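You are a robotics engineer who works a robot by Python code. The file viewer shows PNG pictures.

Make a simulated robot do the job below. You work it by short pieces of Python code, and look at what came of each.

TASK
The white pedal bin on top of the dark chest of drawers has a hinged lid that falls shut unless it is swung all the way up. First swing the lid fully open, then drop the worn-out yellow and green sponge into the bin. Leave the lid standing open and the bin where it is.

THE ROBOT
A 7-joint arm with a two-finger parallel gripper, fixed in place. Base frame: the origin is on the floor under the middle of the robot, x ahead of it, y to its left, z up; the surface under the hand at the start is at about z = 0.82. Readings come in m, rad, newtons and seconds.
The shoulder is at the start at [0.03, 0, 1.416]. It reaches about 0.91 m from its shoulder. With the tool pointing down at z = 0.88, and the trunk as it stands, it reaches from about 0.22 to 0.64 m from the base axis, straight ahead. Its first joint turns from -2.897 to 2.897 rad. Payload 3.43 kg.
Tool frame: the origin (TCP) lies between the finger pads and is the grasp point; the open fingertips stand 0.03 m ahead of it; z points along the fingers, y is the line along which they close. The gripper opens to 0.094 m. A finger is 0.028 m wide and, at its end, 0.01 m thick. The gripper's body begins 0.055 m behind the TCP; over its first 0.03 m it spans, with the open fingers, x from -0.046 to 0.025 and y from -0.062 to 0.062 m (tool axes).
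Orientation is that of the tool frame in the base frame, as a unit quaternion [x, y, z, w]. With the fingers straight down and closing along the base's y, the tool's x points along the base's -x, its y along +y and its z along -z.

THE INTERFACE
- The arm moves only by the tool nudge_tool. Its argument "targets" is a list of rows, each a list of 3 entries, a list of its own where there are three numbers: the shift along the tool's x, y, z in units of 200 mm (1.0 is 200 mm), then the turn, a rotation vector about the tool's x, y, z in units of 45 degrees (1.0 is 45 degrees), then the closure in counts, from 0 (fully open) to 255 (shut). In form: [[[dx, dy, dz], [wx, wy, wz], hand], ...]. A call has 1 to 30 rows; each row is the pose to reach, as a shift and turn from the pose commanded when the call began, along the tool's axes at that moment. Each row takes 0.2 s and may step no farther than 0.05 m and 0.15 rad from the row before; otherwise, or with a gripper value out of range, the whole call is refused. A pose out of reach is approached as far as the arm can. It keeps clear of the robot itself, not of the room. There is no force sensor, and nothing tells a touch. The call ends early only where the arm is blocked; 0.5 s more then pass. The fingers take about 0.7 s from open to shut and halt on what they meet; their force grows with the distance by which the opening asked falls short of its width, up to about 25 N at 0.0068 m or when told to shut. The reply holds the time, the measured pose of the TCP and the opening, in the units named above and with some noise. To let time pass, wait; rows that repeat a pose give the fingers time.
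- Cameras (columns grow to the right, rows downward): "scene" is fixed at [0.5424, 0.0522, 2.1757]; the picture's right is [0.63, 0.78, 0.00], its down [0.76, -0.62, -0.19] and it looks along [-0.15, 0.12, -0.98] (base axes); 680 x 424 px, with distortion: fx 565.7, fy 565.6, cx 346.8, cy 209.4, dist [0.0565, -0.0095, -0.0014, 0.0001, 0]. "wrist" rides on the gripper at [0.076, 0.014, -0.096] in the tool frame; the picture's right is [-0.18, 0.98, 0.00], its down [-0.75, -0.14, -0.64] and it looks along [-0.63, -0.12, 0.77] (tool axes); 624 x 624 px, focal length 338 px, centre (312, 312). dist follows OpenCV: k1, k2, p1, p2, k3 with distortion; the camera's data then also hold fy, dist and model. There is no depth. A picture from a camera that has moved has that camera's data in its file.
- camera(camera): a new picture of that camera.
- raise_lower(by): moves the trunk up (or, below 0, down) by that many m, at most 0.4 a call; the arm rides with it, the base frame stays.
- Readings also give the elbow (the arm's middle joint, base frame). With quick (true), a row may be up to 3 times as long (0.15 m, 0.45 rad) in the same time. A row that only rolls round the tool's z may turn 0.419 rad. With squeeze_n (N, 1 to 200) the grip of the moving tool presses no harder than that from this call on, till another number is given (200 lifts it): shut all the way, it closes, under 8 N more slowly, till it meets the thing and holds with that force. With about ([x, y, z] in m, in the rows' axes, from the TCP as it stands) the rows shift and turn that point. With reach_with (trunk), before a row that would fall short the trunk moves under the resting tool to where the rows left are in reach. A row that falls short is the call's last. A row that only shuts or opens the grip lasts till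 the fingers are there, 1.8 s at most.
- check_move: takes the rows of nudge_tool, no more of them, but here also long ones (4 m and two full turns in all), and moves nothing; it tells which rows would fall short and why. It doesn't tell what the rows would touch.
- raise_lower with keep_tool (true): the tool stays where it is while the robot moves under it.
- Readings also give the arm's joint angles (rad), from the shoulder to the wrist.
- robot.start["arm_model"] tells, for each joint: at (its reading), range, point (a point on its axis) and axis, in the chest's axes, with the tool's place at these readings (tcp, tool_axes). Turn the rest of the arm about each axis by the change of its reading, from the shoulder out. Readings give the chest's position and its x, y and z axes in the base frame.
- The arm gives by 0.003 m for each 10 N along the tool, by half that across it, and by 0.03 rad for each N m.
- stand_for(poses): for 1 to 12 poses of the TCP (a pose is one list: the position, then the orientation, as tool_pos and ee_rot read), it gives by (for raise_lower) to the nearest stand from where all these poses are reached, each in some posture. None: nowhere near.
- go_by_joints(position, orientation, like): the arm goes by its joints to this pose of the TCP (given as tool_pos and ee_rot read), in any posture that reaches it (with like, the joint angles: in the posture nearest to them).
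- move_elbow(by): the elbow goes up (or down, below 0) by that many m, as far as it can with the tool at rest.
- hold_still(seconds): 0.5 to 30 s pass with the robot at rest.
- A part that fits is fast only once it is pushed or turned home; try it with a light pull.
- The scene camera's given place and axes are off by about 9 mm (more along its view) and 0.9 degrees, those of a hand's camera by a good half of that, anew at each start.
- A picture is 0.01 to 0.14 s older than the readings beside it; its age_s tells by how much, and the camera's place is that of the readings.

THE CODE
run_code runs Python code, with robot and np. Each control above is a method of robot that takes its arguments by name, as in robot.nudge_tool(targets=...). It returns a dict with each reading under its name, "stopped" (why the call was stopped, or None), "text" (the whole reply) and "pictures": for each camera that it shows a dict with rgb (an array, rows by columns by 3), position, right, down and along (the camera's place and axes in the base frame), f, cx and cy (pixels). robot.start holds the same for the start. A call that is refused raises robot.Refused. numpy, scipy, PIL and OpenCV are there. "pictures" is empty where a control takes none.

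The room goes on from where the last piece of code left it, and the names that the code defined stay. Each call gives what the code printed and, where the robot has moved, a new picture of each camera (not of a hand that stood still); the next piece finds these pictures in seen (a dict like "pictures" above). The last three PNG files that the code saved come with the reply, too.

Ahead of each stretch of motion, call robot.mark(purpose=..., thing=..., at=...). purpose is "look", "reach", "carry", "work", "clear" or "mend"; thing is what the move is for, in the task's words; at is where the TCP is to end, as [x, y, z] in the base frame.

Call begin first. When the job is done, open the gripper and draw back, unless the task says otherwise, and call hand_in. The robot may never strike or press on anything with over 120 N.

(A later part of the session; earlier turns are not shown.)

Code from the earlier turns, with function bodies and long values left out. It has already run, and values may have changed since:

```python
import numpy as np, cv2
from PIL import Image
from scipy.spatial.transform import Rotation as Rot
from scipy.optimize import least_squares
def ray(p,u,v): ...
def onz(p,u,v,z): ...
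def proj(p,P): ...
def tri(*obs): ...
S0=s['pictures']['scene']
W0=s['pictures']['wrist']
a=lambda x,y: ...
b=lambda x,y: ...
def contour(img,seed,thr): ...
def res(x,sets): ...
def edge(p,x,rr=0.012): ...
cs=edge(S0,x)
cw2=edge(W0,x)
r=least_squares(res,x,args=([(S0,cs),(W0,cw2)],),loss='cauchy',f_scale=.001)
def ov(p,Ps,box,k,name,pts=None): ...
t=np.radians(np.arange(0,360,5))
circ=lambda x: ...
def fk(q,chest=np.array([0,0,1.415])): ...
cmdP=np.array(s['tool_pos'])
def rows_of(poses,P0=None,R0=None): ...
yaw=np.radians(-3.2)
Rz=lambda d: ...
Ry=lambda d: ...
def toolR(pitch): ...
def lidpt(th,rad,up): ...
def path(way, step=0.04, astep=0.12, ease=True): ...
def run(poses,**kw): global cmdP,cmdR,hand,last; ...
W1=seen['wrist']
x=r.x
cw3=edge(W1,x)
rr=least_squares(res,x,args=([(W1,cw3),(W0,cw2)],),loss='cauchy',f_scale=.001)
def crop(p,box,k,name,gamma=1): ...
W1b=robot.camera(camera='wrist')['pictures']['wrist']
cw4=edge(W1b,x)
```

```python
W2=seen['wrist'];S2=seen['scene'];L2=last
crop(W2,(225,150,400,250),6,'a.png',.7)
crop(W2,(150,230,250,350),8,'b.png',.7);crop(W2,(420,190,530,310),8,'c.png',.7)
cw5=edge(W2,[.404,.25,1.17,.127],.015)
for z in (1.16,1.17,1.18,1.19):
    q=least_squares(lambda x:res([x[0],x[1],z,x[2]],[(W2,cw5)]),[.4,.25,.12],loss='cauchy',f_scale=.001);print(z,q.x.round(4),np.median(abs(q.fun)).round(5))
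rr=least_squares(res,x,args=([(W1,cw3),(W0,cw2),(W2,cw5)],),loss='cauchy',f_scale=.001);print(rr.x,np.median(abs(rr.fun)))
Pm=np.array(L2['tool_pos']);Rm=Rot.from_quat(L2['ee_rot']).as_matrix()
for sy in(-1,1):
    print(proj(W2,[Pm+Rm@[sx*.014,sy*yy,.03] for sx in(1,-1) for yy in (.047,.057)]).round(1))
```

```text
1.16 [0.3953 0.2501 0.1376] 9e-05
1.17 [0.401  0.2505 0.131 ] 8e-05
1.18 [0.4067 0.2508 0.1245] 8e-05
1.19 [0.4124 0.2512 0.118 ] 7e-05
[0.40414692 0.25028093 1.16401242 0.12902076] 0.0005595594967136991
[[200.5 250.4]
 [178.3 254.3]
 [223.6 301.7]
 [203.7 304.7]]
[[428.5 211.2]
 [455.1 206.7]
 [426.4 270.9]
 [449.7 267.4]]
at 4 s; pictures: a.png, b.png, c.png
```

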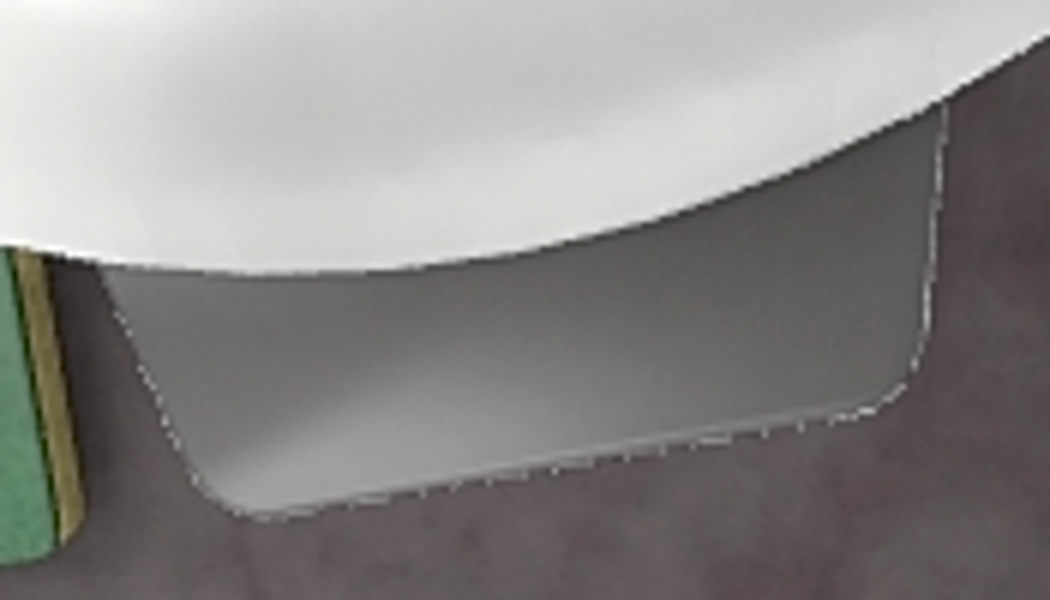

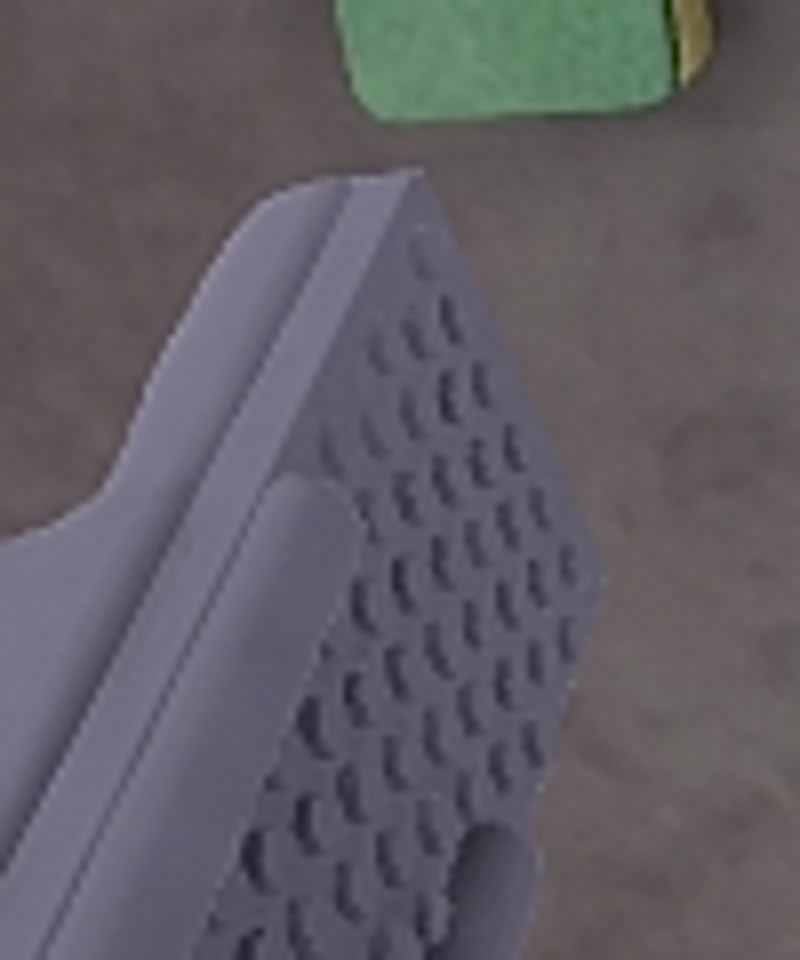

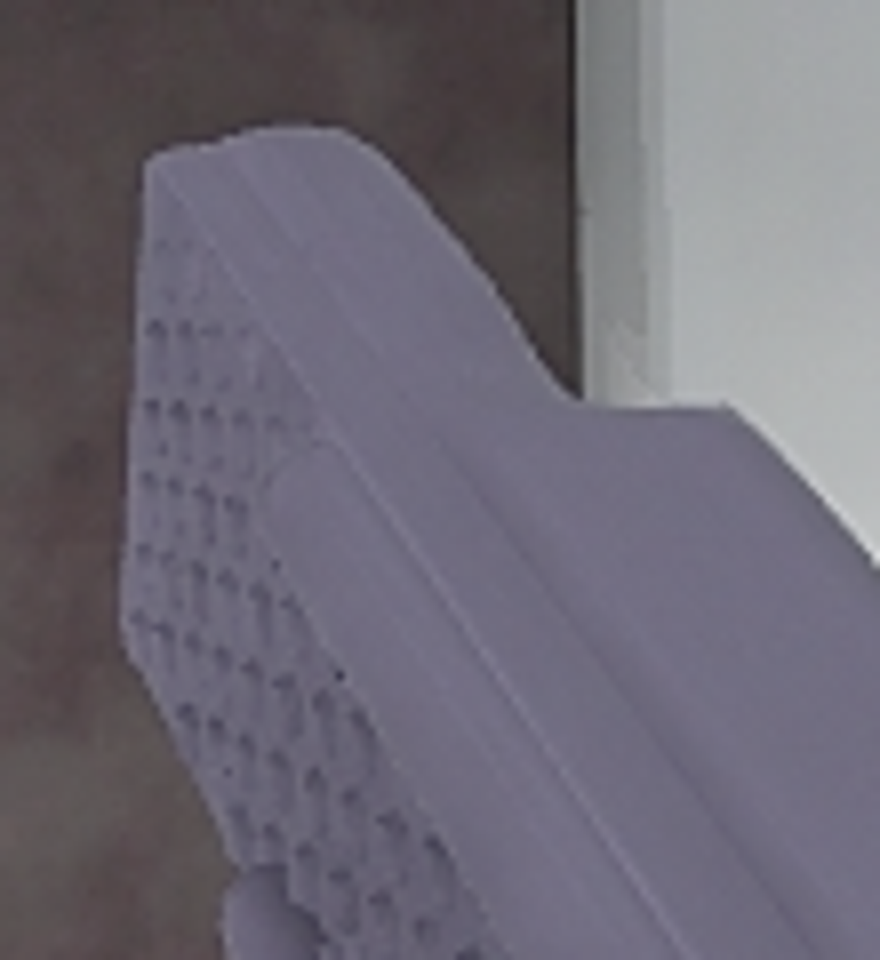

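```python
def adj(p,d):
    # d: 3 shifts, 3 turns in camera axes
    C=np.array([p['right'],p['down'],p['along']]).T
    C2=C@Rot.from_rotvec(d[3:6]).as_matrix()
    q=dict(p);q['position']=np.array(p['position'])+C@d[:3];q['right'],q['down'],q['along']=C2.T
    return q
def onzv(p,c,z):
    K=np.array([[p['f'],0,p['cx']],[0,p.get('fy',p['f']),p['cy']],[0,0,1]]);d=p.get('dist',None)
    xy=cv2.undistortPoints(np.array(c,float).reshape(-1,1,2),K,None if d is None else np.array(d,float))[:,0]
    r=xy[:,:1]*p['right']+xy[:,1:]*p['down']+p['along'];o=np.array(p['position'])
    return o+r*((z-o[2])/r[:,2])[:,None]
def corner(p,uv,win=4):
    g=cv2.cvtColor(p['rgb'],cv2.COLOR_RGB2GRAY)
    return cv2.cornerSubPix(g,np.array([[uv]],np.float32),(win,win),(-1,-1),(3,40,.01))[0,0]
def blob(p,uv,rad=12):
    u,v=uv;sub=p['rgb'][v-rad:v+rad,u-rad:u+rad].astype(float).min(2)
    m=(sub>200).astype(np.uint8);n,l,st,ce=cv2.connectedComponentsWithStats(m);i=1+st[1:,4].argmax()
    c=cv2.findContours((l==i).astype(np.uint8),cv2.RETR_EXTERNAL,cv2.CHAIN_APPROX_NONE)[0][0]
    return np.array(cv2.fitEllipse(c)[0])+[u-rad,v-rad]
feat={'c1':[('S0',corner(S0,(226,289))),('W0',corner(W0,(112,66))),('W1',corner(W1,(133,155))),('W2',corner(W2,(21,62)))],
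'c2':[('S0',corner(S0,(590,325))),('W0',corner(W0,(416,264))),('W1',corner(W1,(450,343)))],
'spool':[('S0',blob(S0,(283,350))),('W0',blob(W0,(162,170),9)),('W1',blob(W1,(173,247),9)),('W2',blob(W2,(90,209),14))]}
print(feat)
# tab edge points: side right, front, side left
f2=lambda u,v:(225+u/6-.5,150+v/6-.5); f1=lambda u,v:(280+u/10-.5,245+v/10-.5); f0=lambda u,v:(275+u/10-.5,190+v/10-.5); fs=lambda u,v:(380+u/10-.5,215+v/10-.5)
tab={'W2':([f2(97,268),f2(185,462)],[f2(320,513),f2(830,422)],[f2(948,108),f2(928,330)]),
'W1':([f1(187,262),f1(235,380)],[f1(320,417),f1(700,358)],[f1(779,170),f1(765,310)]),
'W0':([f0(143,180),f0(172,275)],[f0(240,311),f0(570,273)],[f0(641,115),f0(632,225)]),
'S0':([fs(290,378),fs(365,445)],[fs(440,447),fs(660,283)],[fs(642,135),fs(680,195)])}
views={'S0':S0,'W0':W0,'W1':W1,'W2':W2};rims={'S0':cs,'W0':cw2,'W1':cw3,'W2':cw5}
tips=np.array([(202.3,250.8),(224.9,302),(438,209.5),(434.8,268.3)])
def unpack(v):
    dw,ds=v[:6],v[6:12];V={'S0':adj(S0,ds)}
    for i,k in enumerate(['W0','W1','W2']): V[k]=adj(views[k],dw+v[12+6*i:18+6*i])
    return V
def bres(v):
    V=unpack(v);o=[v[:3]/.003,v[3:6]/.006,v[6:9]/.006,v[9:12]/.01]
    for i in range(3): o+=[v[12+6*i:15+6*i]/.0006,v[15+6*i:18+6*i]/.0015]
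    cx,cy,cz,R_,yw,tz,tl,tw,hw=v[30:39]
    for k,c in rims.items():
        P=onzv(V[k],c,cz);dist=np.linalg.norm(V[k]['position']-[cx,cy,cz])/V[k]['f']
        e=(np.hypot(P[:,0]-cx,P[:,1]-cy)-R_)/dist
        o.append(np.clip(e,-2,2)/1.5)
    for k,(a_,b_,c_) in tab.items():
        dist=np.linalg.norm(V[k]['position']-[.54,.24,1.18])/V[k]['f']
        loc=lambda c:(onzv(V[k],c,tz)-[cx,cy,0])@Rz(yw)
        o+=[(loc(a_)[:,1]+tw)/dist/.6,(loc(b_)[:,0]-tl)/dist/.6,(loc(c_)[:,1]-tw)/dist/.6]
    for i,(n,ob) in enumerate(feat.items()):
        for k,uv in ob: o.append((proj(V[k],v[39+3*i:42+3*i])[0]-uv)/.7)
    o.append([(v[41]-v[44])/.001])
    T=[Pm+Rm@[sx*.014,sy*hw,.03] for sy in(-1,1) for sx in(1,-1)]
    o.append(((proj(adj(W2,v[:6]),T)-tips)/2).ravel())
    return np.concatenate([np.ravel(e) for e in o])
v0=np.r_[np.zeros(30),.405,.25,1.18,.1244,yaw,1.175,.144,.035,.048,.305,-.124,.82,.905,.485,.82,.5,-.1,.87]
B=least_squares(bres,v0,x_scale=.001,loss='soft_l1');v=B.x
np.set_printoptions(precision=4,suppress=True,linewidth=150)
print(v[:6],v[6:12]);print(v[12:30].reshape(3,6));print(v[30:39]);print(v[39:].reshape(-1,3));print(B.cost,len(B.fun),B.fun[-70:].round(1))
print('sd',np.sqrt(np.diag(np.linalg.inv(B.jac.T@B.jac)))[30:39])
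```

```text
{'c1': [('S0', array([224.60757, 289.12045], dtype=float32)), ('W0', array([111.21082,  65.88149], dtype=float32)), ('W1', array([132.21758, 154.80789], dtype=float32)), ('W2', array([19.061014, 63.222813], dtype=float32))], 'c2': [('S0', array([590.55347, 324.6455 ], dtype=float32)), ('W0', array([415.2207 , 264.15338], dtype=float32)), ('W1', array([449.54623, 343.2085 ], dtype=float32))], 'spool': [('S0', array([282.79854202, 350.05677414])), ('W0', array([161.62883949, 169.37116051])), ('W1', array([172.54490852, 247.92961597])), ('W2', array([ 89.0062542 , 209.24427795]))]}
[-0.0019 -0.0016  0.0017 -0.0113 -0.0009  0.0007] [-0.0042  0.0029 -0.0093 -0.0055 -0.0002 -0.0009]
[[-0.      0.0005  0.0004 -0.0025  0.      0.    ]
 [ 0.0002 -0.0004 -0.0002  0.0007  0.0002 -0.0002]
 [-0.0001 -0.0001 -0.0001  0.0003 -0.0002  0.0001]]
[ 0.4074  0.2483  1.1771  0.1246 -0.0517  1.1744  0.1448  0.0375  0.0479]
[[ 0.3092 -0.1395  0.8178]
 [ 0.915   0.4796  0.8179]
 [ 0.5095 -0.1132  0.8617]]
52.175654137055915 445 [ 0.1 -0.1 -0.   0.1  0.1 -0.1 -0.   0.   0.  -0.2  0.1 -0.2 -0.1 -0.1 -0.2 -5.2  5.2  0.1  0.1  2.5 -8.  -1.7  2.2 -0.2 -0.2  1.  -4.3 -1.   0.8
 -0.6  0.2  1.2 -1.8 -1.4  1.8  0.3  0.1  1.1  0.   0.2  0.  -0.  -0.2 -0.3  0.7  0.1 -0.3  0.3 -0.1 -0.  -0.2 -0.3  0.1  0.   0.1  0.2 -0.3 -0.
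  0.1 -0.1  0.  -0.  -0.3 -0.3  0.1 -0.2  0.1 -0.  -0.1  0.8]
sd [0.0011 0.0011 0.0032 0.0006 0.0056 0.0038 0.0009 0.0006 0.001 ]
at 4 s; pictures: none, as the robot has not moved
```

```python
V=unpack(v);dw=v[:6].copy();ds=v[6:12].copy()
cx,cy,cz,RL,yaw,tz=v[30:36];C0=np.array([cx,cy,0])
loc=lambda p,c,z:(onzv(p,c,z)-C0)@Rz(yaw)
print('tab',loc(V['W2'],[f2(*p) for p in[(97,268),(140,370),(185,462),(215,503),(270,521),(870,415),(910,380),(928,330),(940,200),(948,108)]],tz))
h1=lambda u,v:(240+u/10-.5,5+v/10-.5)
for z in(1.17,1.175,1.18):
    print(z,'W1',loc(V['W1'],[h1(*p) for p in[(140,325),(158,405),(815,158),(830,238)]],z)[:,:2].round(4).tolist())
    print(z,'S0',loc(V['S0'],[(310+u/10-.5,105+v/10-.5) for u,v in[(220,392),(240,418),(520,188),(540,212)]],z)[:,:2].round(4).tolist())
# bin foot circle
foot=[a(*p) for p in [(275,580),(300,640),(380,697),(470,717),(535,708)]]
for z in (.82,.835,.85): print(z,np.hypot(*loc(V['S0'],foot,z)[:,:2].T))
```

```text
tab [[ 0.1193 -0.0393  1.1744]
 [ 0.1288 -0.0378  1.1744]
 [ 0.1379 -0.0358  1.1744]
 [ 0.1422 -0.0339  1.1744]
 [ 0.1448 -0.0291  1.1744]
 [ 0.1449  0.0288  1.1744]
 [ 0.1424  0.0328  1.1744]
 [ 0.1382  0.0348  1.1744]
 [ 0.1273  0.037   1.1744]
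 [ 0.1199  0.0384  1.1744]]
1.17 W1 [[-0.127, -0.0346], [-0.1204, -0.0345], [-0.1267, 0.0342], [-0.1203, 0.0346]]
1.17 S0 [[-0.1268, -0.0316], [-0.1205, -0.0316], [-0.1259, 0.0371], [-0.1199, 0.0373]]
1.175 W1 [[-0.1256, -0.0339], [-0.1191, -0.0338], [-0.1253, 0.0341], [-0.119, 0.0344]]
1.175 S0 [[-0.1254, -0.0324], [-0.1192, -0.0324], [-0.1246, 0.0359], [-0.1186, 0.0362]]
1.18 W1 [[-0.1243, -0.0332], [-0.1178, -0.0331], [-0.124, 0.034], [-0.1177, 0.0343]]
1.18 S0 [[-0.1241, -0.0332], [-0.1179, -0.0332], [-0.1232, 0.0348], [-0.1173, 0.035]]
0.82 [0.1222 0.1251 0.1203 0.12   0.1215]
0.835 [0.1224 0.1258 0.1216 0.1213 0.1224]
0.85 [0.1226 0.1266 0.1229 0.1225 0.1232]
at 4 s; pictures: none, as the robot has not moved
```

```python
H=C0+Rz(yaw)@np.array([-0.121,-0.0003,1.1725])
PIV=np.array([0.014,0,0.018]);RAD=0.2465
def grip(th,al,dr=0):
    R=toolR(th-al);return lidpt(th,RAD+dr,0)-R@PIV,R
P,R=grip(0,15);print(P)
robot.mark(purpose='reach',thing='lid of the pedal bin',at=P.tolist())
run(path([(P,R,0)],step=.03));
```

```text
[0.5509 0.2406 1.1863]
time: 4.8
tool_pos: [0.5515, 0.2398, 1.1893]
ee_rot: [0.027, 0.991, 0.004, -0.13]
grip_width: 0.094
joint angles: [-0.407, 1.044, -0.03, 1.196, 0.152, 1.143, 0.365]
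elbow: [0.3378, 0.1339, 1.5656]
joints allow a turn about the tool's z of: [2.967, -3.84]
trunk travel left (down, up): [-0.425, 0.165]
chest position: [0.0005, 0.0005, 1.415]
chest axes: [[1.0, 0.0, -0.0003], [0.0, 1.0, -0.0001], [0.0003, 0.0001, 1.0]]
stopped None err [ 0.0006 -0.0008  0.003 ] [ 0.001 -0.001 -0.003]
at 5 s; pictures: scene, wrist
```

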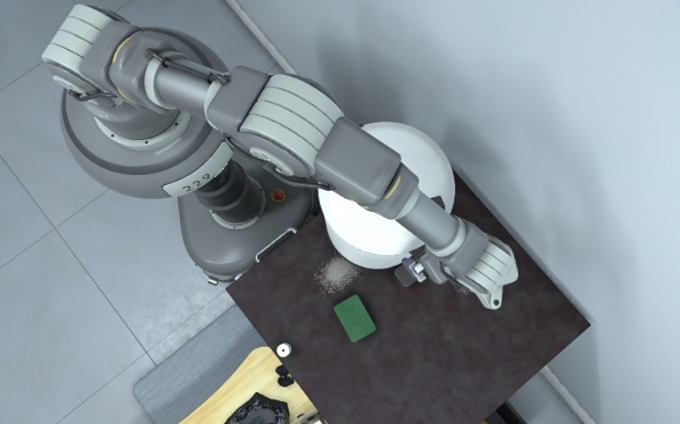

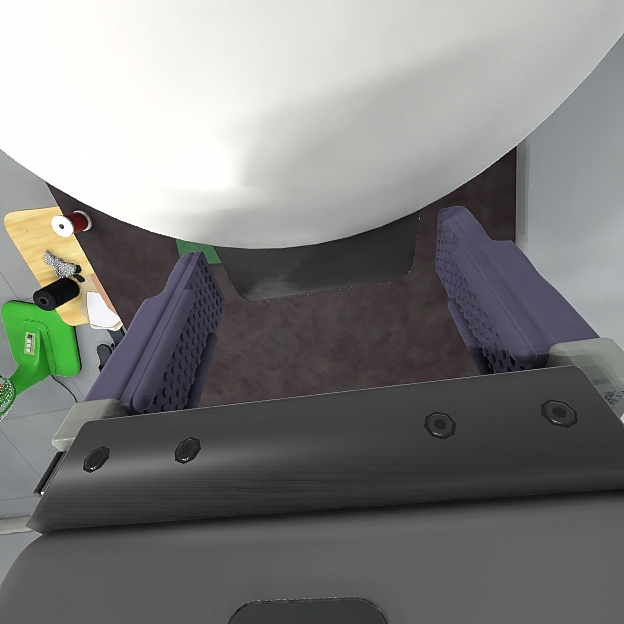

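```python
c_=robot.camera(camera='wrist');print(c_['text']);W3=c_['pictures']['wrist']
tabo=np.array([(0.1193,-0.0393),(0.1288,-0.0378),(0.1379,-0.0358),(0.1422,-0.0339),(0.1448,-0.0291),(.1448,0),(0.1449,0.0288),(0.1424,0.0328),(0.1382,0.0348),(0.1273,0.037),(0.1199,0.0384)])
def model(th):
    T=[lidpt(th,x+.121,1.1744-H[2])+Rz(yaw)@[0,y,0] for x,y in tabo]
    Cc=[lidpt(th,.121+RL*np.cos(a_),cz-H[2])+Rz(yaw)@[0,RL*np.sin(a_),0] for a_ in t]
    return np.array(T),np.array(Cc)
W3a=adj(W3,dw)
W3g=dict(W3a);W3g['rgb']=(255*(W3['rgb']/255.)**.6).astype(np.uint8)
ov(W3g,model(0),(160,170,490,340),4,'a.png')
print(W3['position'],seen['wrist']['position'])
```

```text
taken
[0.5042 0.2542 1.3011] [0.5042 0.2542 1.3011]
at 5 s; pictures: a.png
```

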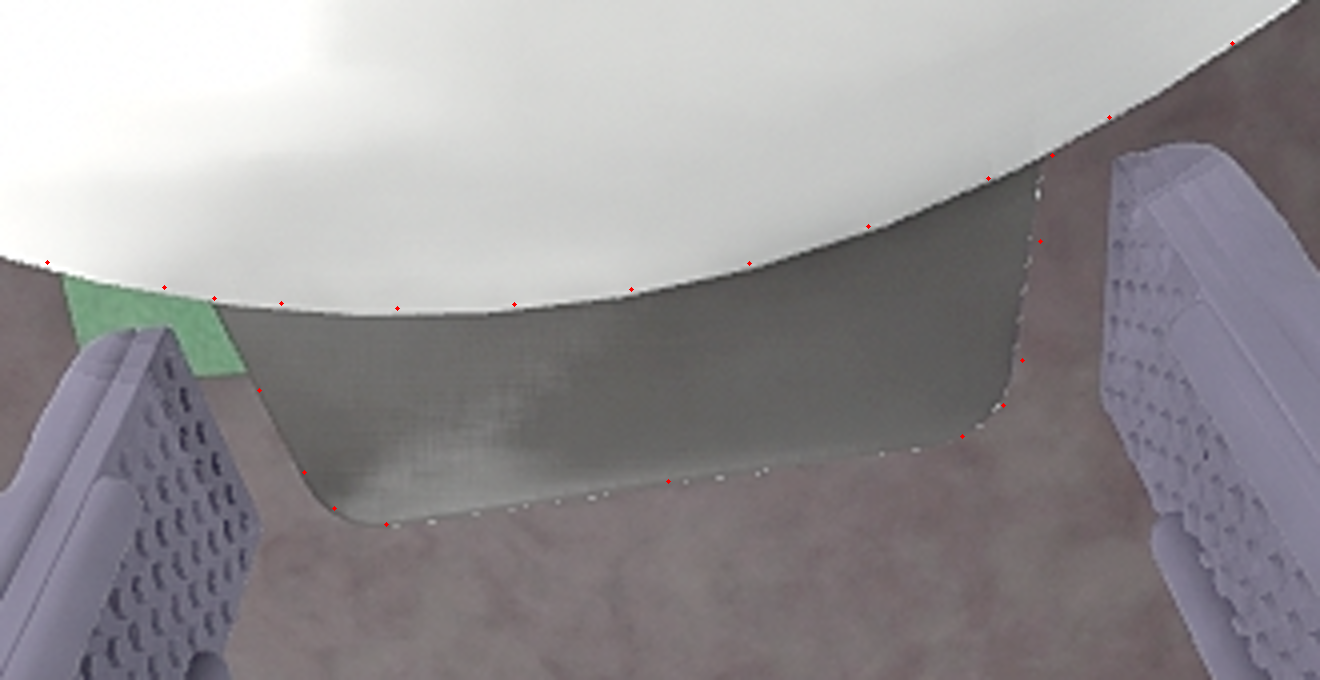

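```python
L3=last
f3=lambda u,v:(160+u/4-.5,170+v/4-.5)
cw6=edge(W3a,[cx,cy,cz,RL],.008)
tab['W3']=([f3(214,303),f3(300,474)],[f3(430,521),f3(900,453)],[f3(1043,165),f3(1016,350)])
views['W3']=W3;rims['W3']=cw6
feat['spool'].append(('W3',blob(W3,(62,226),16)))
feat2={'spool':feat['spool'],'c2':feat['c2'],'c1':feat['c1']}
def unpack(v):
    dw,ds=v[:6],v[6:12];V={'S0':adj(S0,ds)}
    for i,k in enumerate(['W0','W1','W2']): V[k]=adj(views[k],dw+v[12+6*i:18+6*i])
    V['W3']=adj(W3,dw+v[48:54]);return V
def bres(v):
    V=unpack(v);o=[v[:3]/.003,v[3:6]/.006,v[6:9]/.006,v[9:12]/.01,v[48:51]/.0006,v[51:54]/.0015]
    for i in range(3): o+=[v[12+6*i:15+6*i]/.0006,v[15+6*i:18+6*i]/.0015]
    cx,cy,cz,R_,yw,tz,tl,tw,hw=v[30:39]
    for k,c in rims.items():
        P=onzv(V[k],c,cz);dist=np.linalg.norm(V[k]['position']-[cx,cy,cz])/V[k]['f']
        o.append(np.clip((np.hypot(P[:,0]-cx,P[:,1]-cy)-R_)/dist,-2,2)/1.5)
    for k,(a_,b_,c_) in tab.items():
        dist=np.linalg.norm(V[k]['position']-[.54,.24,1.18])/V[k]['f']
        loc=lambda c:(onzv(V[k],c,tz)-[cx,cy,0])@Rz(yw)
        A_,B_,C_=loc(a_),loc(b_),loc(c_)
        o+=[(A_[:,1]+tw-.19*(A_[:,0]-.128))/dist/.6,(B_[:,0]-tl)/dist/.6,(C_[:,1]-tw+.19*(C_[:,0]-.128))/dist/.6]
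    for i,(n,ob) in enumerate(feat.items()):
        for k,uv in ob: o.append((proj(V[k],v[39+3*i:42+3*i])[0]-uv)/.7)
    o.append([(v[41]-v[44])/.001])
    T=[Pm+Rm@[sx*.014,sy*hw,.03] for sy in(-1,1) for sx in(1,-1)]
    o.append(((proj(adj(W2,v[:6]),T)-tips)/2).ravel())
    return np.concatenate([np.ravel(e) for e in o])
B=least_squares(bres,np.r_[v,np.zeros(6)],x_scale=.001,loss='soft_l1');v2=B.x
print(v2[:6],v2[6:12]);print(v2[30:39]);print(v2[39:48].reshape(-1,3),v2[48:]);print(B.cost,B.fun[-63:].round(1))
print('sd',np.sqrt(np.diag(np.linalg.inv(B.jac.T@B.jac)))[30:39])
```

```text
[-0.0016 -0.0019  0.0026 -0.0121 -0.0025 -0.0001] [-0.0038  0.0031 -0.0101 -0.0065 -0.0013 -0.0002]
[ 0.4078  0.2475  1.1756  0.1248 -0.0546  1.1723  0.1453  0.0375  0.0476]
[[ 0.3093 -0.1419  0.8158]
 [ 0.9162  0.4784  0.8158]
 [ 0.5101 -0.1155  0.8595]] [ 0.0003 -0.0003 -0.0002  0.0002  0.0001 -0.0003]
28.490107742609574 [-0.1  0.   0.1 -0.5  0.2  0.1  0.2 -0.  -0.2 -0.3  0.1 -0.7  0.4 -1.  -0.5  0.1  0.3  0.7  0.   0.3  0.2 -0.1  0.4  1.6  0.5 -0.3 -0.3  1.  -0.1
 -0.3  0.1  0.2 -0.1 -0.1 -0.3  0.6  0.2 -0.4  0.2 -0.2  0.1 -0.1 -0.4  0.1  0.1  0.2  0.2 -0.2 -0.   0.1  0.1 -0.1 -0.2  0.   0.  -0.4 -0.4  0.2
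 -0.2  0.1 -0.  -0.1  1. ]
sd [0.001  0.001  0.0031 0.0004 0.0045 0.0032 0.0005 0.0004 0.0011]
at 5 s; pictures: none, as the robot has not moved
```

```python
V=unpack(v2);dw=v2[:6].copy();ds=v2[6:12].copy()
cx,cy,cz,RL,yaw,tz=v2[30:36];C0=np.array([cx,cy,0])
H=C0+Rz(yaw)@np.array([-0.121,0,1.1705])
def model(th):
    T=[lidpt(th,x+.1214,tz-H[2])+Rz(yaw)@[0,y+.0004,0] for x,y in tabo]
    Cc=[lidpt(th,.121+RL*np.cos(a_),cz-H[2])+Rz(yaw)@[0,RL*np.sin(a_),0] for a_ in t]
    return np.array(T),np.array(Cc)
PIV=np.array([0.014,0,0.0165])
P,R=grip(0,15);print(P,cmdP)
run([(P,R,0),(P,R,255)],squeeze_n=10);
```

```text
[0.5508 0.2397 1.1828] [0.5509 0.2406 1.1863]
time: 6.5
tool_pos: [0.551, 0.239, 1.1847]
ee_rot: [0.028, 0.991, 0.005, -0.13]
grip_width: 0.0751
joint angles: [-0.407, 1.049, -0.03, 1.201, 0.152, 1.133, 0.365]
elbow: [0.3385, 0.1297, 1.5649]
joints allow a turn about the tool's z of: [2.967, -3.84]
trunk travel left (down, up): [-0.425, 0.165]
chest position: [0.0008, 0.0009, 1.415]
chest axes: [[1.0, 0.0001, -0.0005], [-0.0001, 1.0, -0.0004], [0.0005, 0.0004, 1.0]]
stopped None err [ 0.0002 -0.0007  0.0019] [ 0.003 -0.001 -0.002]
at 7 s; pictures: scene, wrist
```

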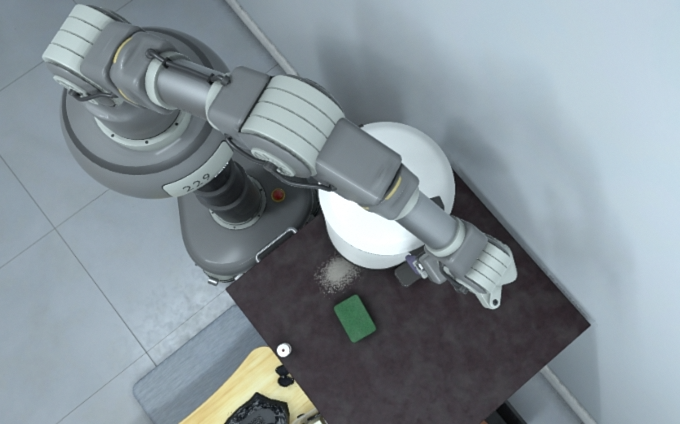

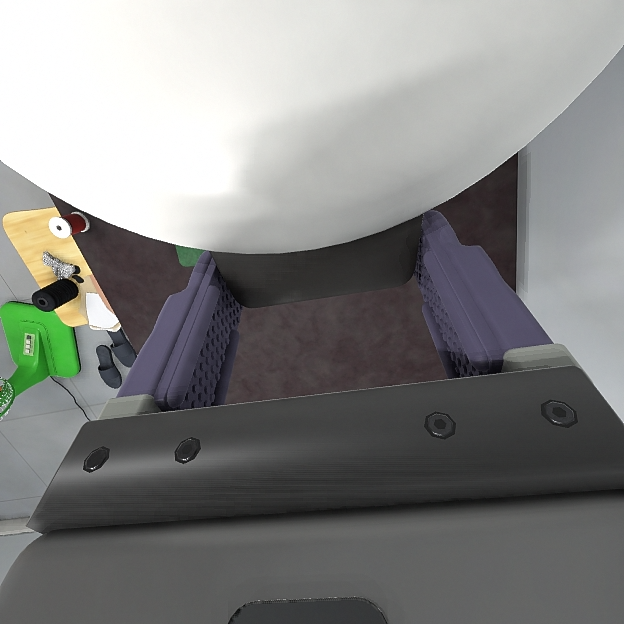

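```python
W4=seen['wrist'];S4=seen['scene']
PIV=np.array([0.014,0,0.018])
alpha=lambda th:15+10*th/95
ths=[2,5,9,13.5,18,22.5,27,31.5,36,40,43,45]
robot.mark(purpose='work',thing='lid of the pedal bin',at=grip(95,25)[0].tolist())
run([(*grip(th,alpha(th)),255) for th in ths]);
def binshift(Sa,Sb,box=(335,246,395,272)):
    out=[]
    for x0,y0,x1,y1 in [box,(392,266,425,290)]:
        A=cv2.cvtColor(Sa['rgb'],cv2.COLOR_RGB2GRAY).astype(np.float32);Bq=cv2.cvtColor(Sb['rgb'],cv2.COLOR_RGB2GRAY).astype(np.float32)
        M=np.array([[1,0,x0],[0,1,y0]],np.float32)
        try:
            cc,M=cv2.findTransformECC(A[y0:y1,x0:x1],Bq,M,cv2.MOTION_TRANSLATION);out.append((round(cc,3),M[:,2]-[x0,y0]))
        except Exception as e: out.append(None)
    return out
print(binshift(S0,seen['scene']))
Wn=adj(seen['wrist'],dw);Wn['rgb']=(255*(Wn['rgb']/255.)**.6).astype(np.uint8)
ov(Wn,model(45),(160,170,490,340),4,'a.png')
ov(adj(seen['scene'],ds),model(45),(280,80,500,320),4,'b.png')
```

```text
time: 9.5
tool_pos: [0.4658, 0.2445, 1.367]
ee_rot: [0.028, 0.975, -0.006, 0.221]
grip_width: 0.0751
joint angles: [-0.948, 0.347, -0.389, 1.974, -0.286, 0.506, 0.888]
elbow: [0.1345, 0.1184, 1.7464]
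joints allow a turn about the tool's z of: [3.316, -4.363]
trunk travel left (down, up): [-0.425, 0.165]
chest position: [0.0008, 0.0003, 1.4156]
chest axes: [[1.0, -0.0001, -0.0006], [0.0001, 1.0, -0.0002], [0.0006, 0.0002, 1.0]]
stopped None err [-0.0001  0.0001 -0.0001] [ 0.    -0.005 -0.003]
[(1.0, array([ 0.0069, -0.0129])), (0.554, array([-2.6919,  0.2582]))]
at 9 s; pictures: scene, wrist, a.png, b.png
```

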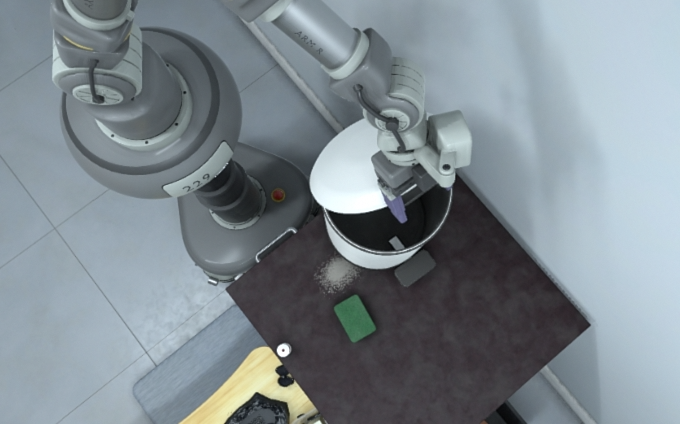

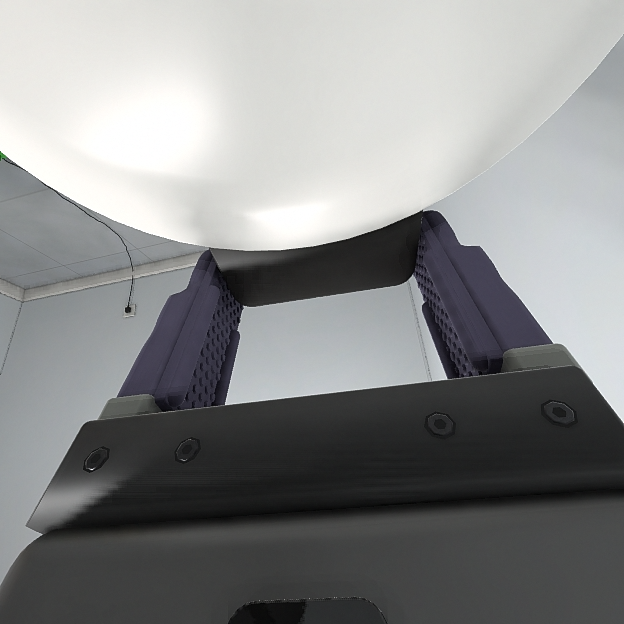

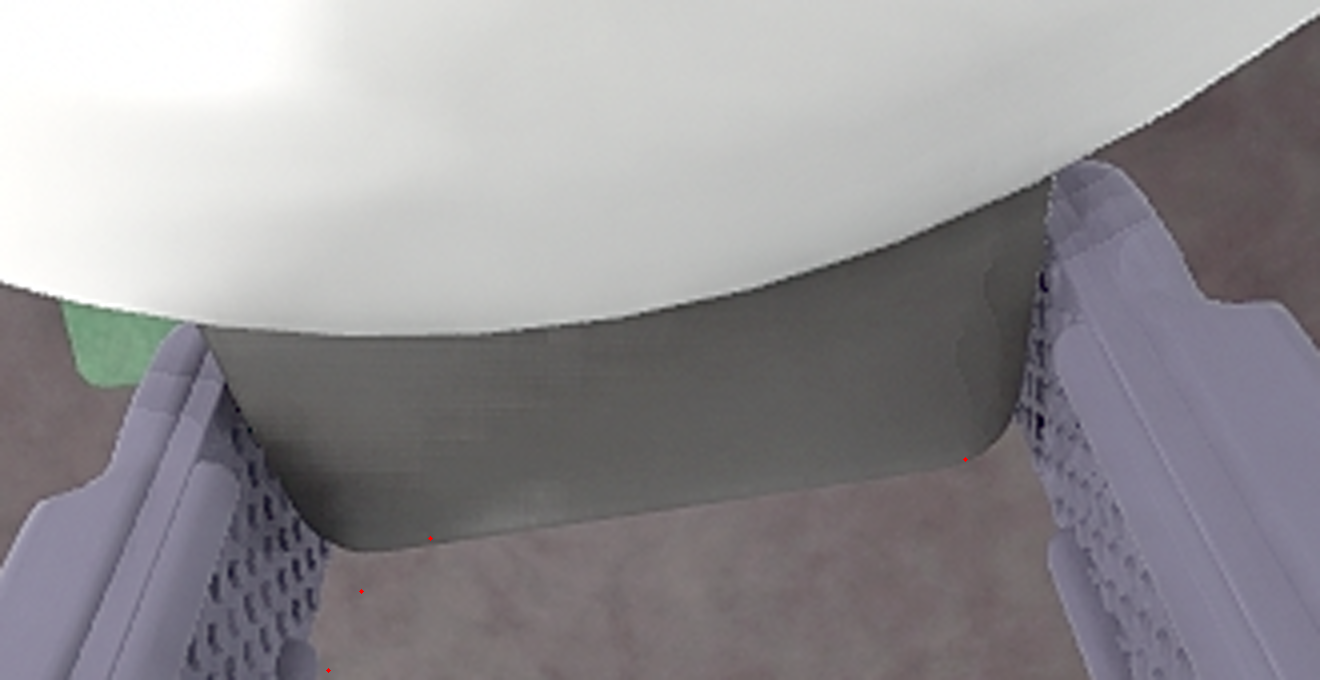

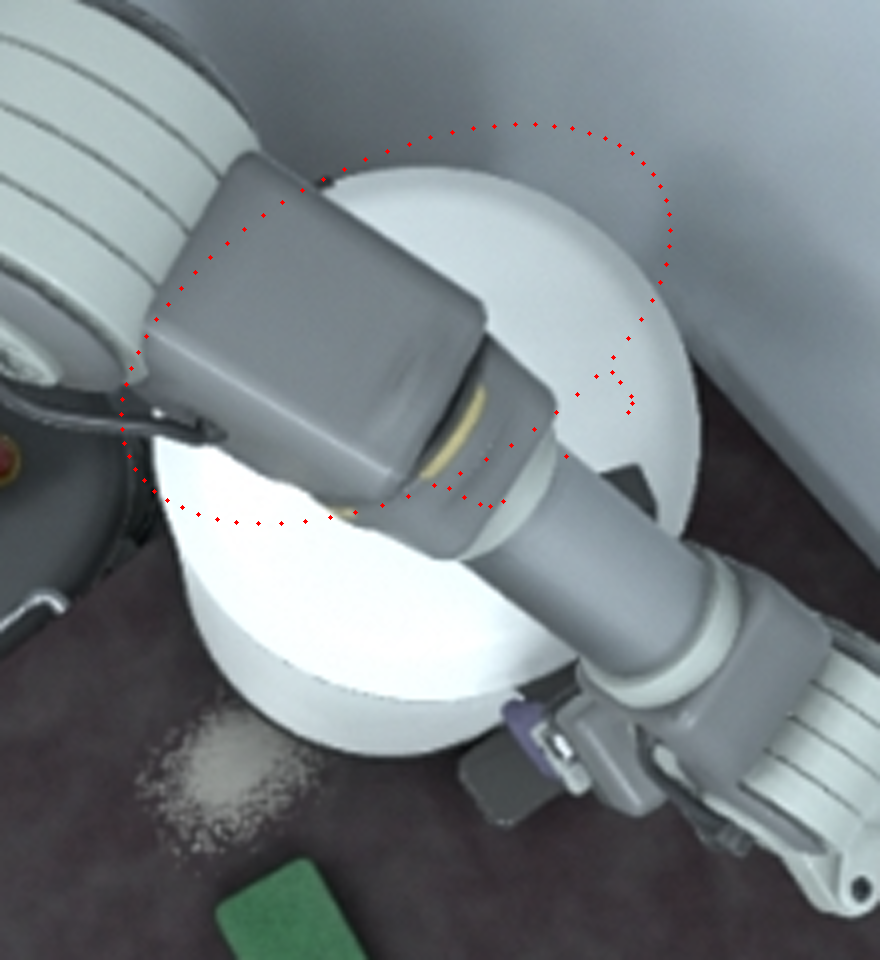

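```python
S5=seen['scene'];W5=seen['wrist']
print(binshift(S0,S5,(335,256,385,272)))
Wn=adj(W5,dw);Wn['rgb']=(255*(Wn['rgb']/255.)**.6).astype(np.uint8)
ov(Wn,model(45),(160,170,490,340),4,'a.png')
ov(adj(S5,ds),model(45),(280,80,500,320),4,'b.png')
Image.fromarray(np.hstack([cv2.resize(p['rgb'][220:300,315:450],None,fx=5,fy=5,interpolation=cv2.INTER_CUBIC) for p in(S0,S5)])).save('c.png')
print(robot.check_move(targets=rows_of([(*grip(th,alpha(th)),255) for th in range(50,111,5)]))['text'])
```

```text
[(0.998, array([-0.1447,  0.0851])), (0.979, array([0.0186, 0.6515]))]
every row is in reach
at 9 s; pictures: scene, wrist, a.png, b.png, c.png
```

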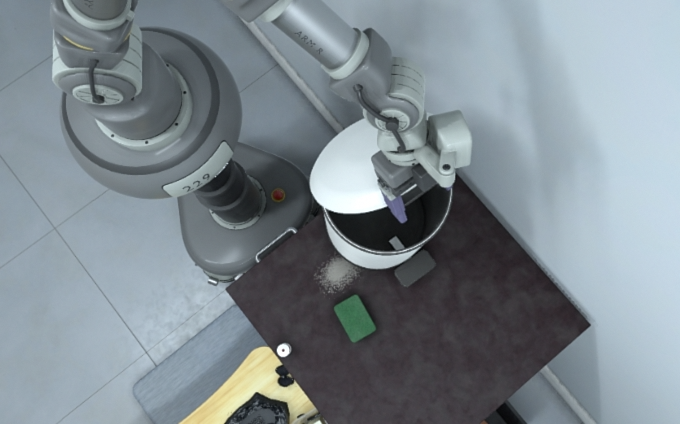

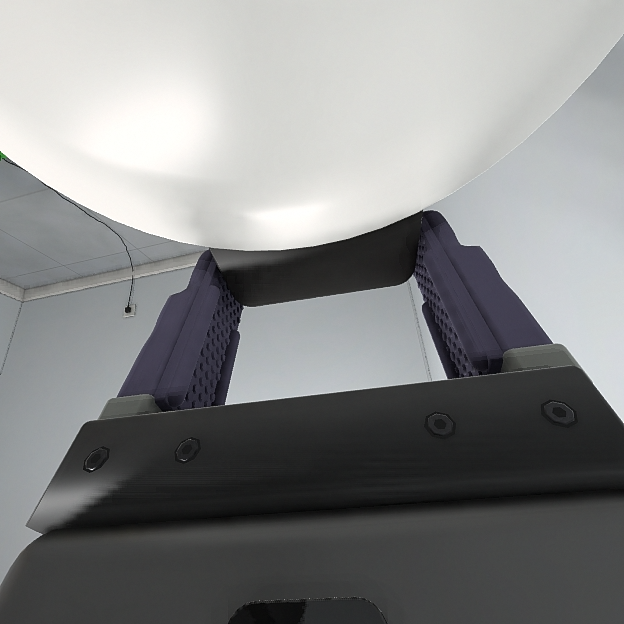

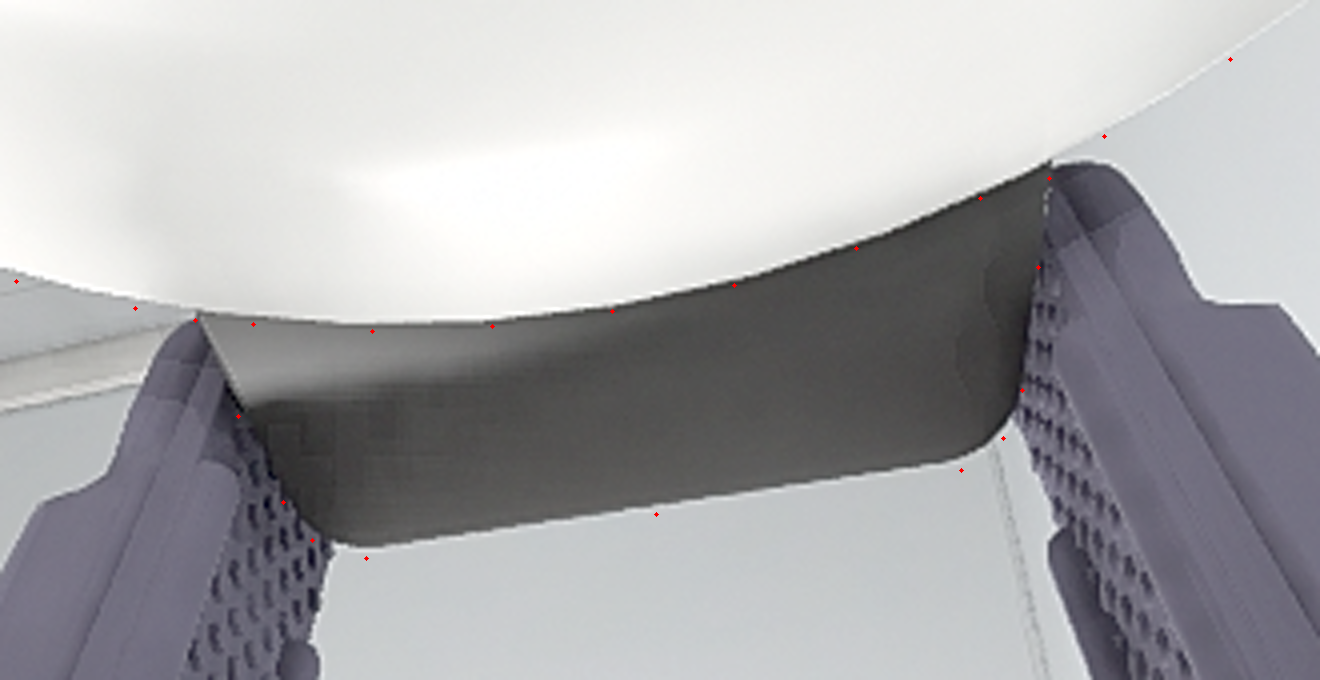

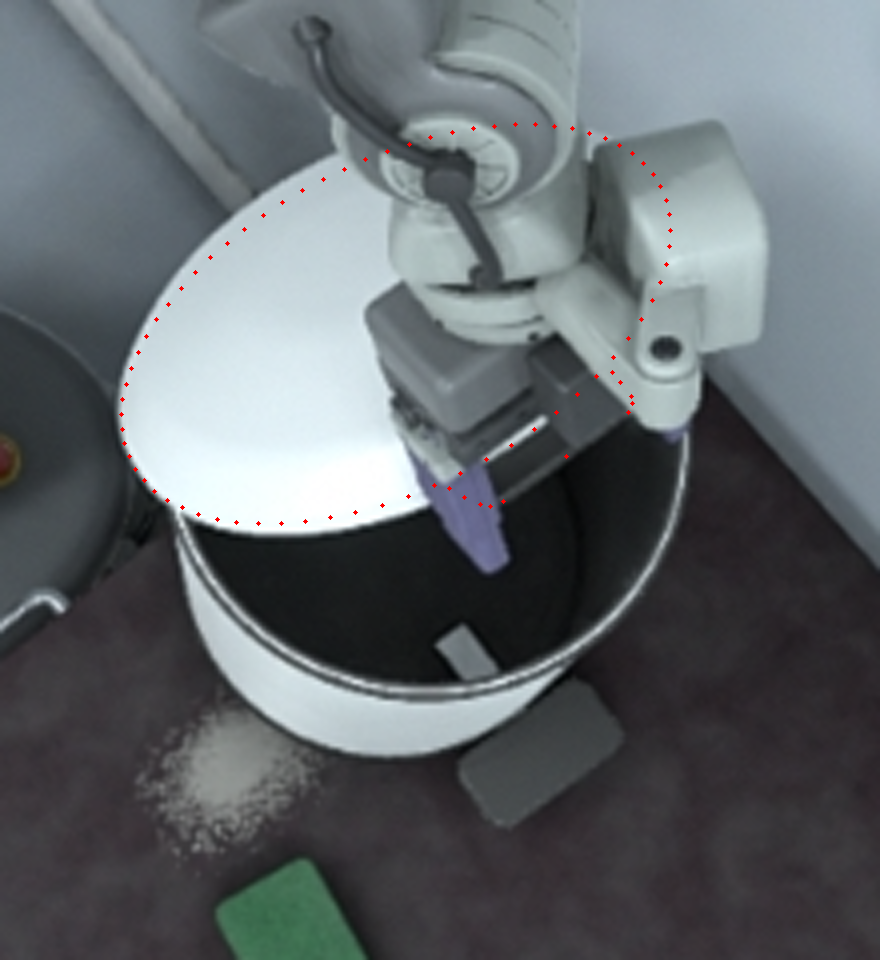

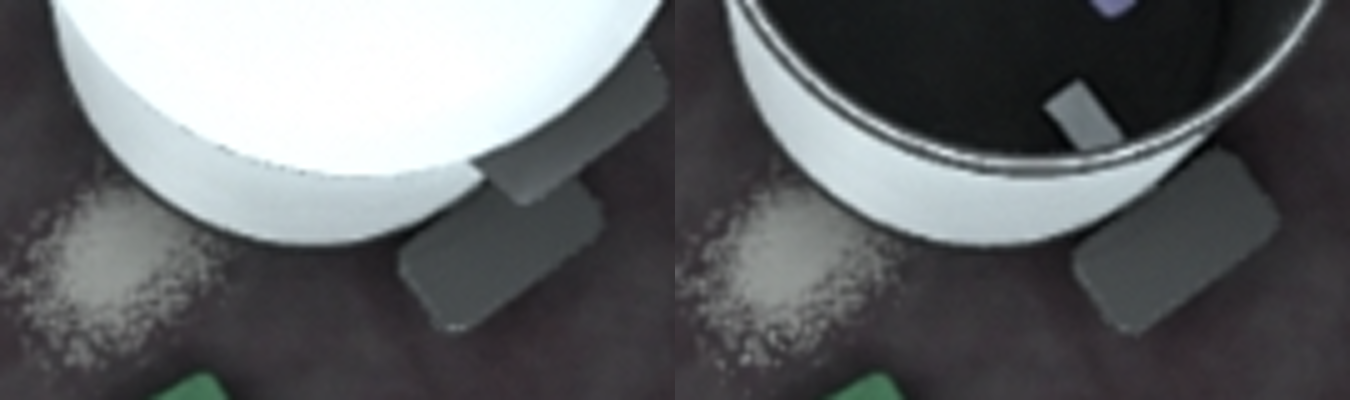

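```python
ths=[47,50,53.5,57,60.5,64,67.5,71,74.5,78,81.5,85,88,90]
run([(*grip(th,alpha(th),-0.0012*min(1,(th-45)/30)),255) for th in ths]);
print(fk(last['joint angles'])[2])
```

```text
time: 12.8
tool_pos: [0.2761, 0.2559, 1.4397]
ee_rot: [0.027, 0.836, -0.009, 0.548]
grip_width: 0.0751
joint angles: [-1.913, 0.04, -0.569, 2.506, -1.454, 1.117, 2.494]
elbow: [0.032, 0.0488, 1.7814]
joints allow a turn about the tool's z of: [0.524, -5.411]
trunk travel left (down, up): [-0.425, 0.165]
chest position: [-0.0013, 0.0003, 1.4154]
chest axes: [[1.0, 0.0, 0.0004], [0.0, 1.0, -0.0003], [-0.0004, 0.0003, 1.0]]
stopped None err [-0.0003  0.0012  0.0037] [ 0.014 -0.017 -0.001]
[[ 0.0298 -0.0001  1.2496]
 [ 0.0298 -0.0001  1.4152]
 [ 0.0283  0.004   1.5243]
 [ 0.0333  0.0501  1.7777]
 [ 0.0553  0.1392  1.7104]
 [ 0.0883  0.2644  1.5221]
 [ 0.1524  0.2612  1.494 ]]
at 13 s; pictures: scene, wrist
```

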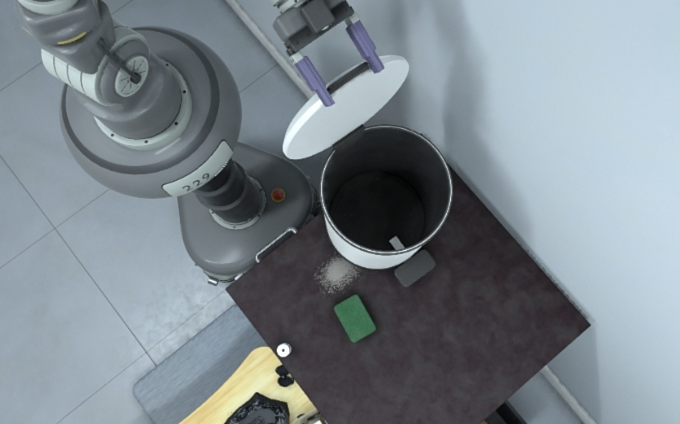

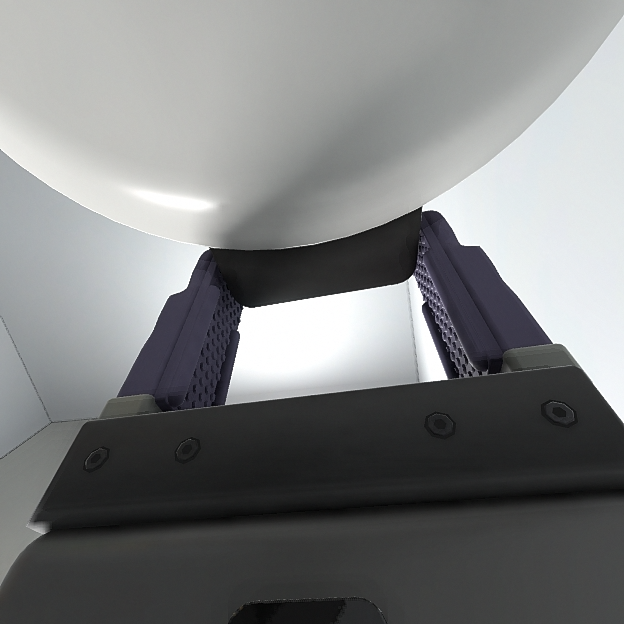

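```python
S6=seen['scene'];W6=seen['wrist'];L6=last
print(binshift(S5,S6,(330,235,390,272)))
print(binshift(S5,S6,(425,195,458,240))[0])
Wn=adj(W6,dw);Wn['rgb']=(255*(Wn['rgb']/255.)**.6).astype(np.uint8)
ov(Wn,model(90),(160,170,490,340),4,'a.png')
ov(adj(S6,ds),model(90),(260,20,480,300),4,'b.png')
crop(S6,(310,100,390,170),12,'c.png',.7)
```

```text
[(0.999, array([-0.0152, -0.0628])), (0.98, array([0.0804, 0.4141]))]
(0.992, array([-0.0955, -0.0265]))
at 13 s; pictures: a.png, b.png, c.png
```

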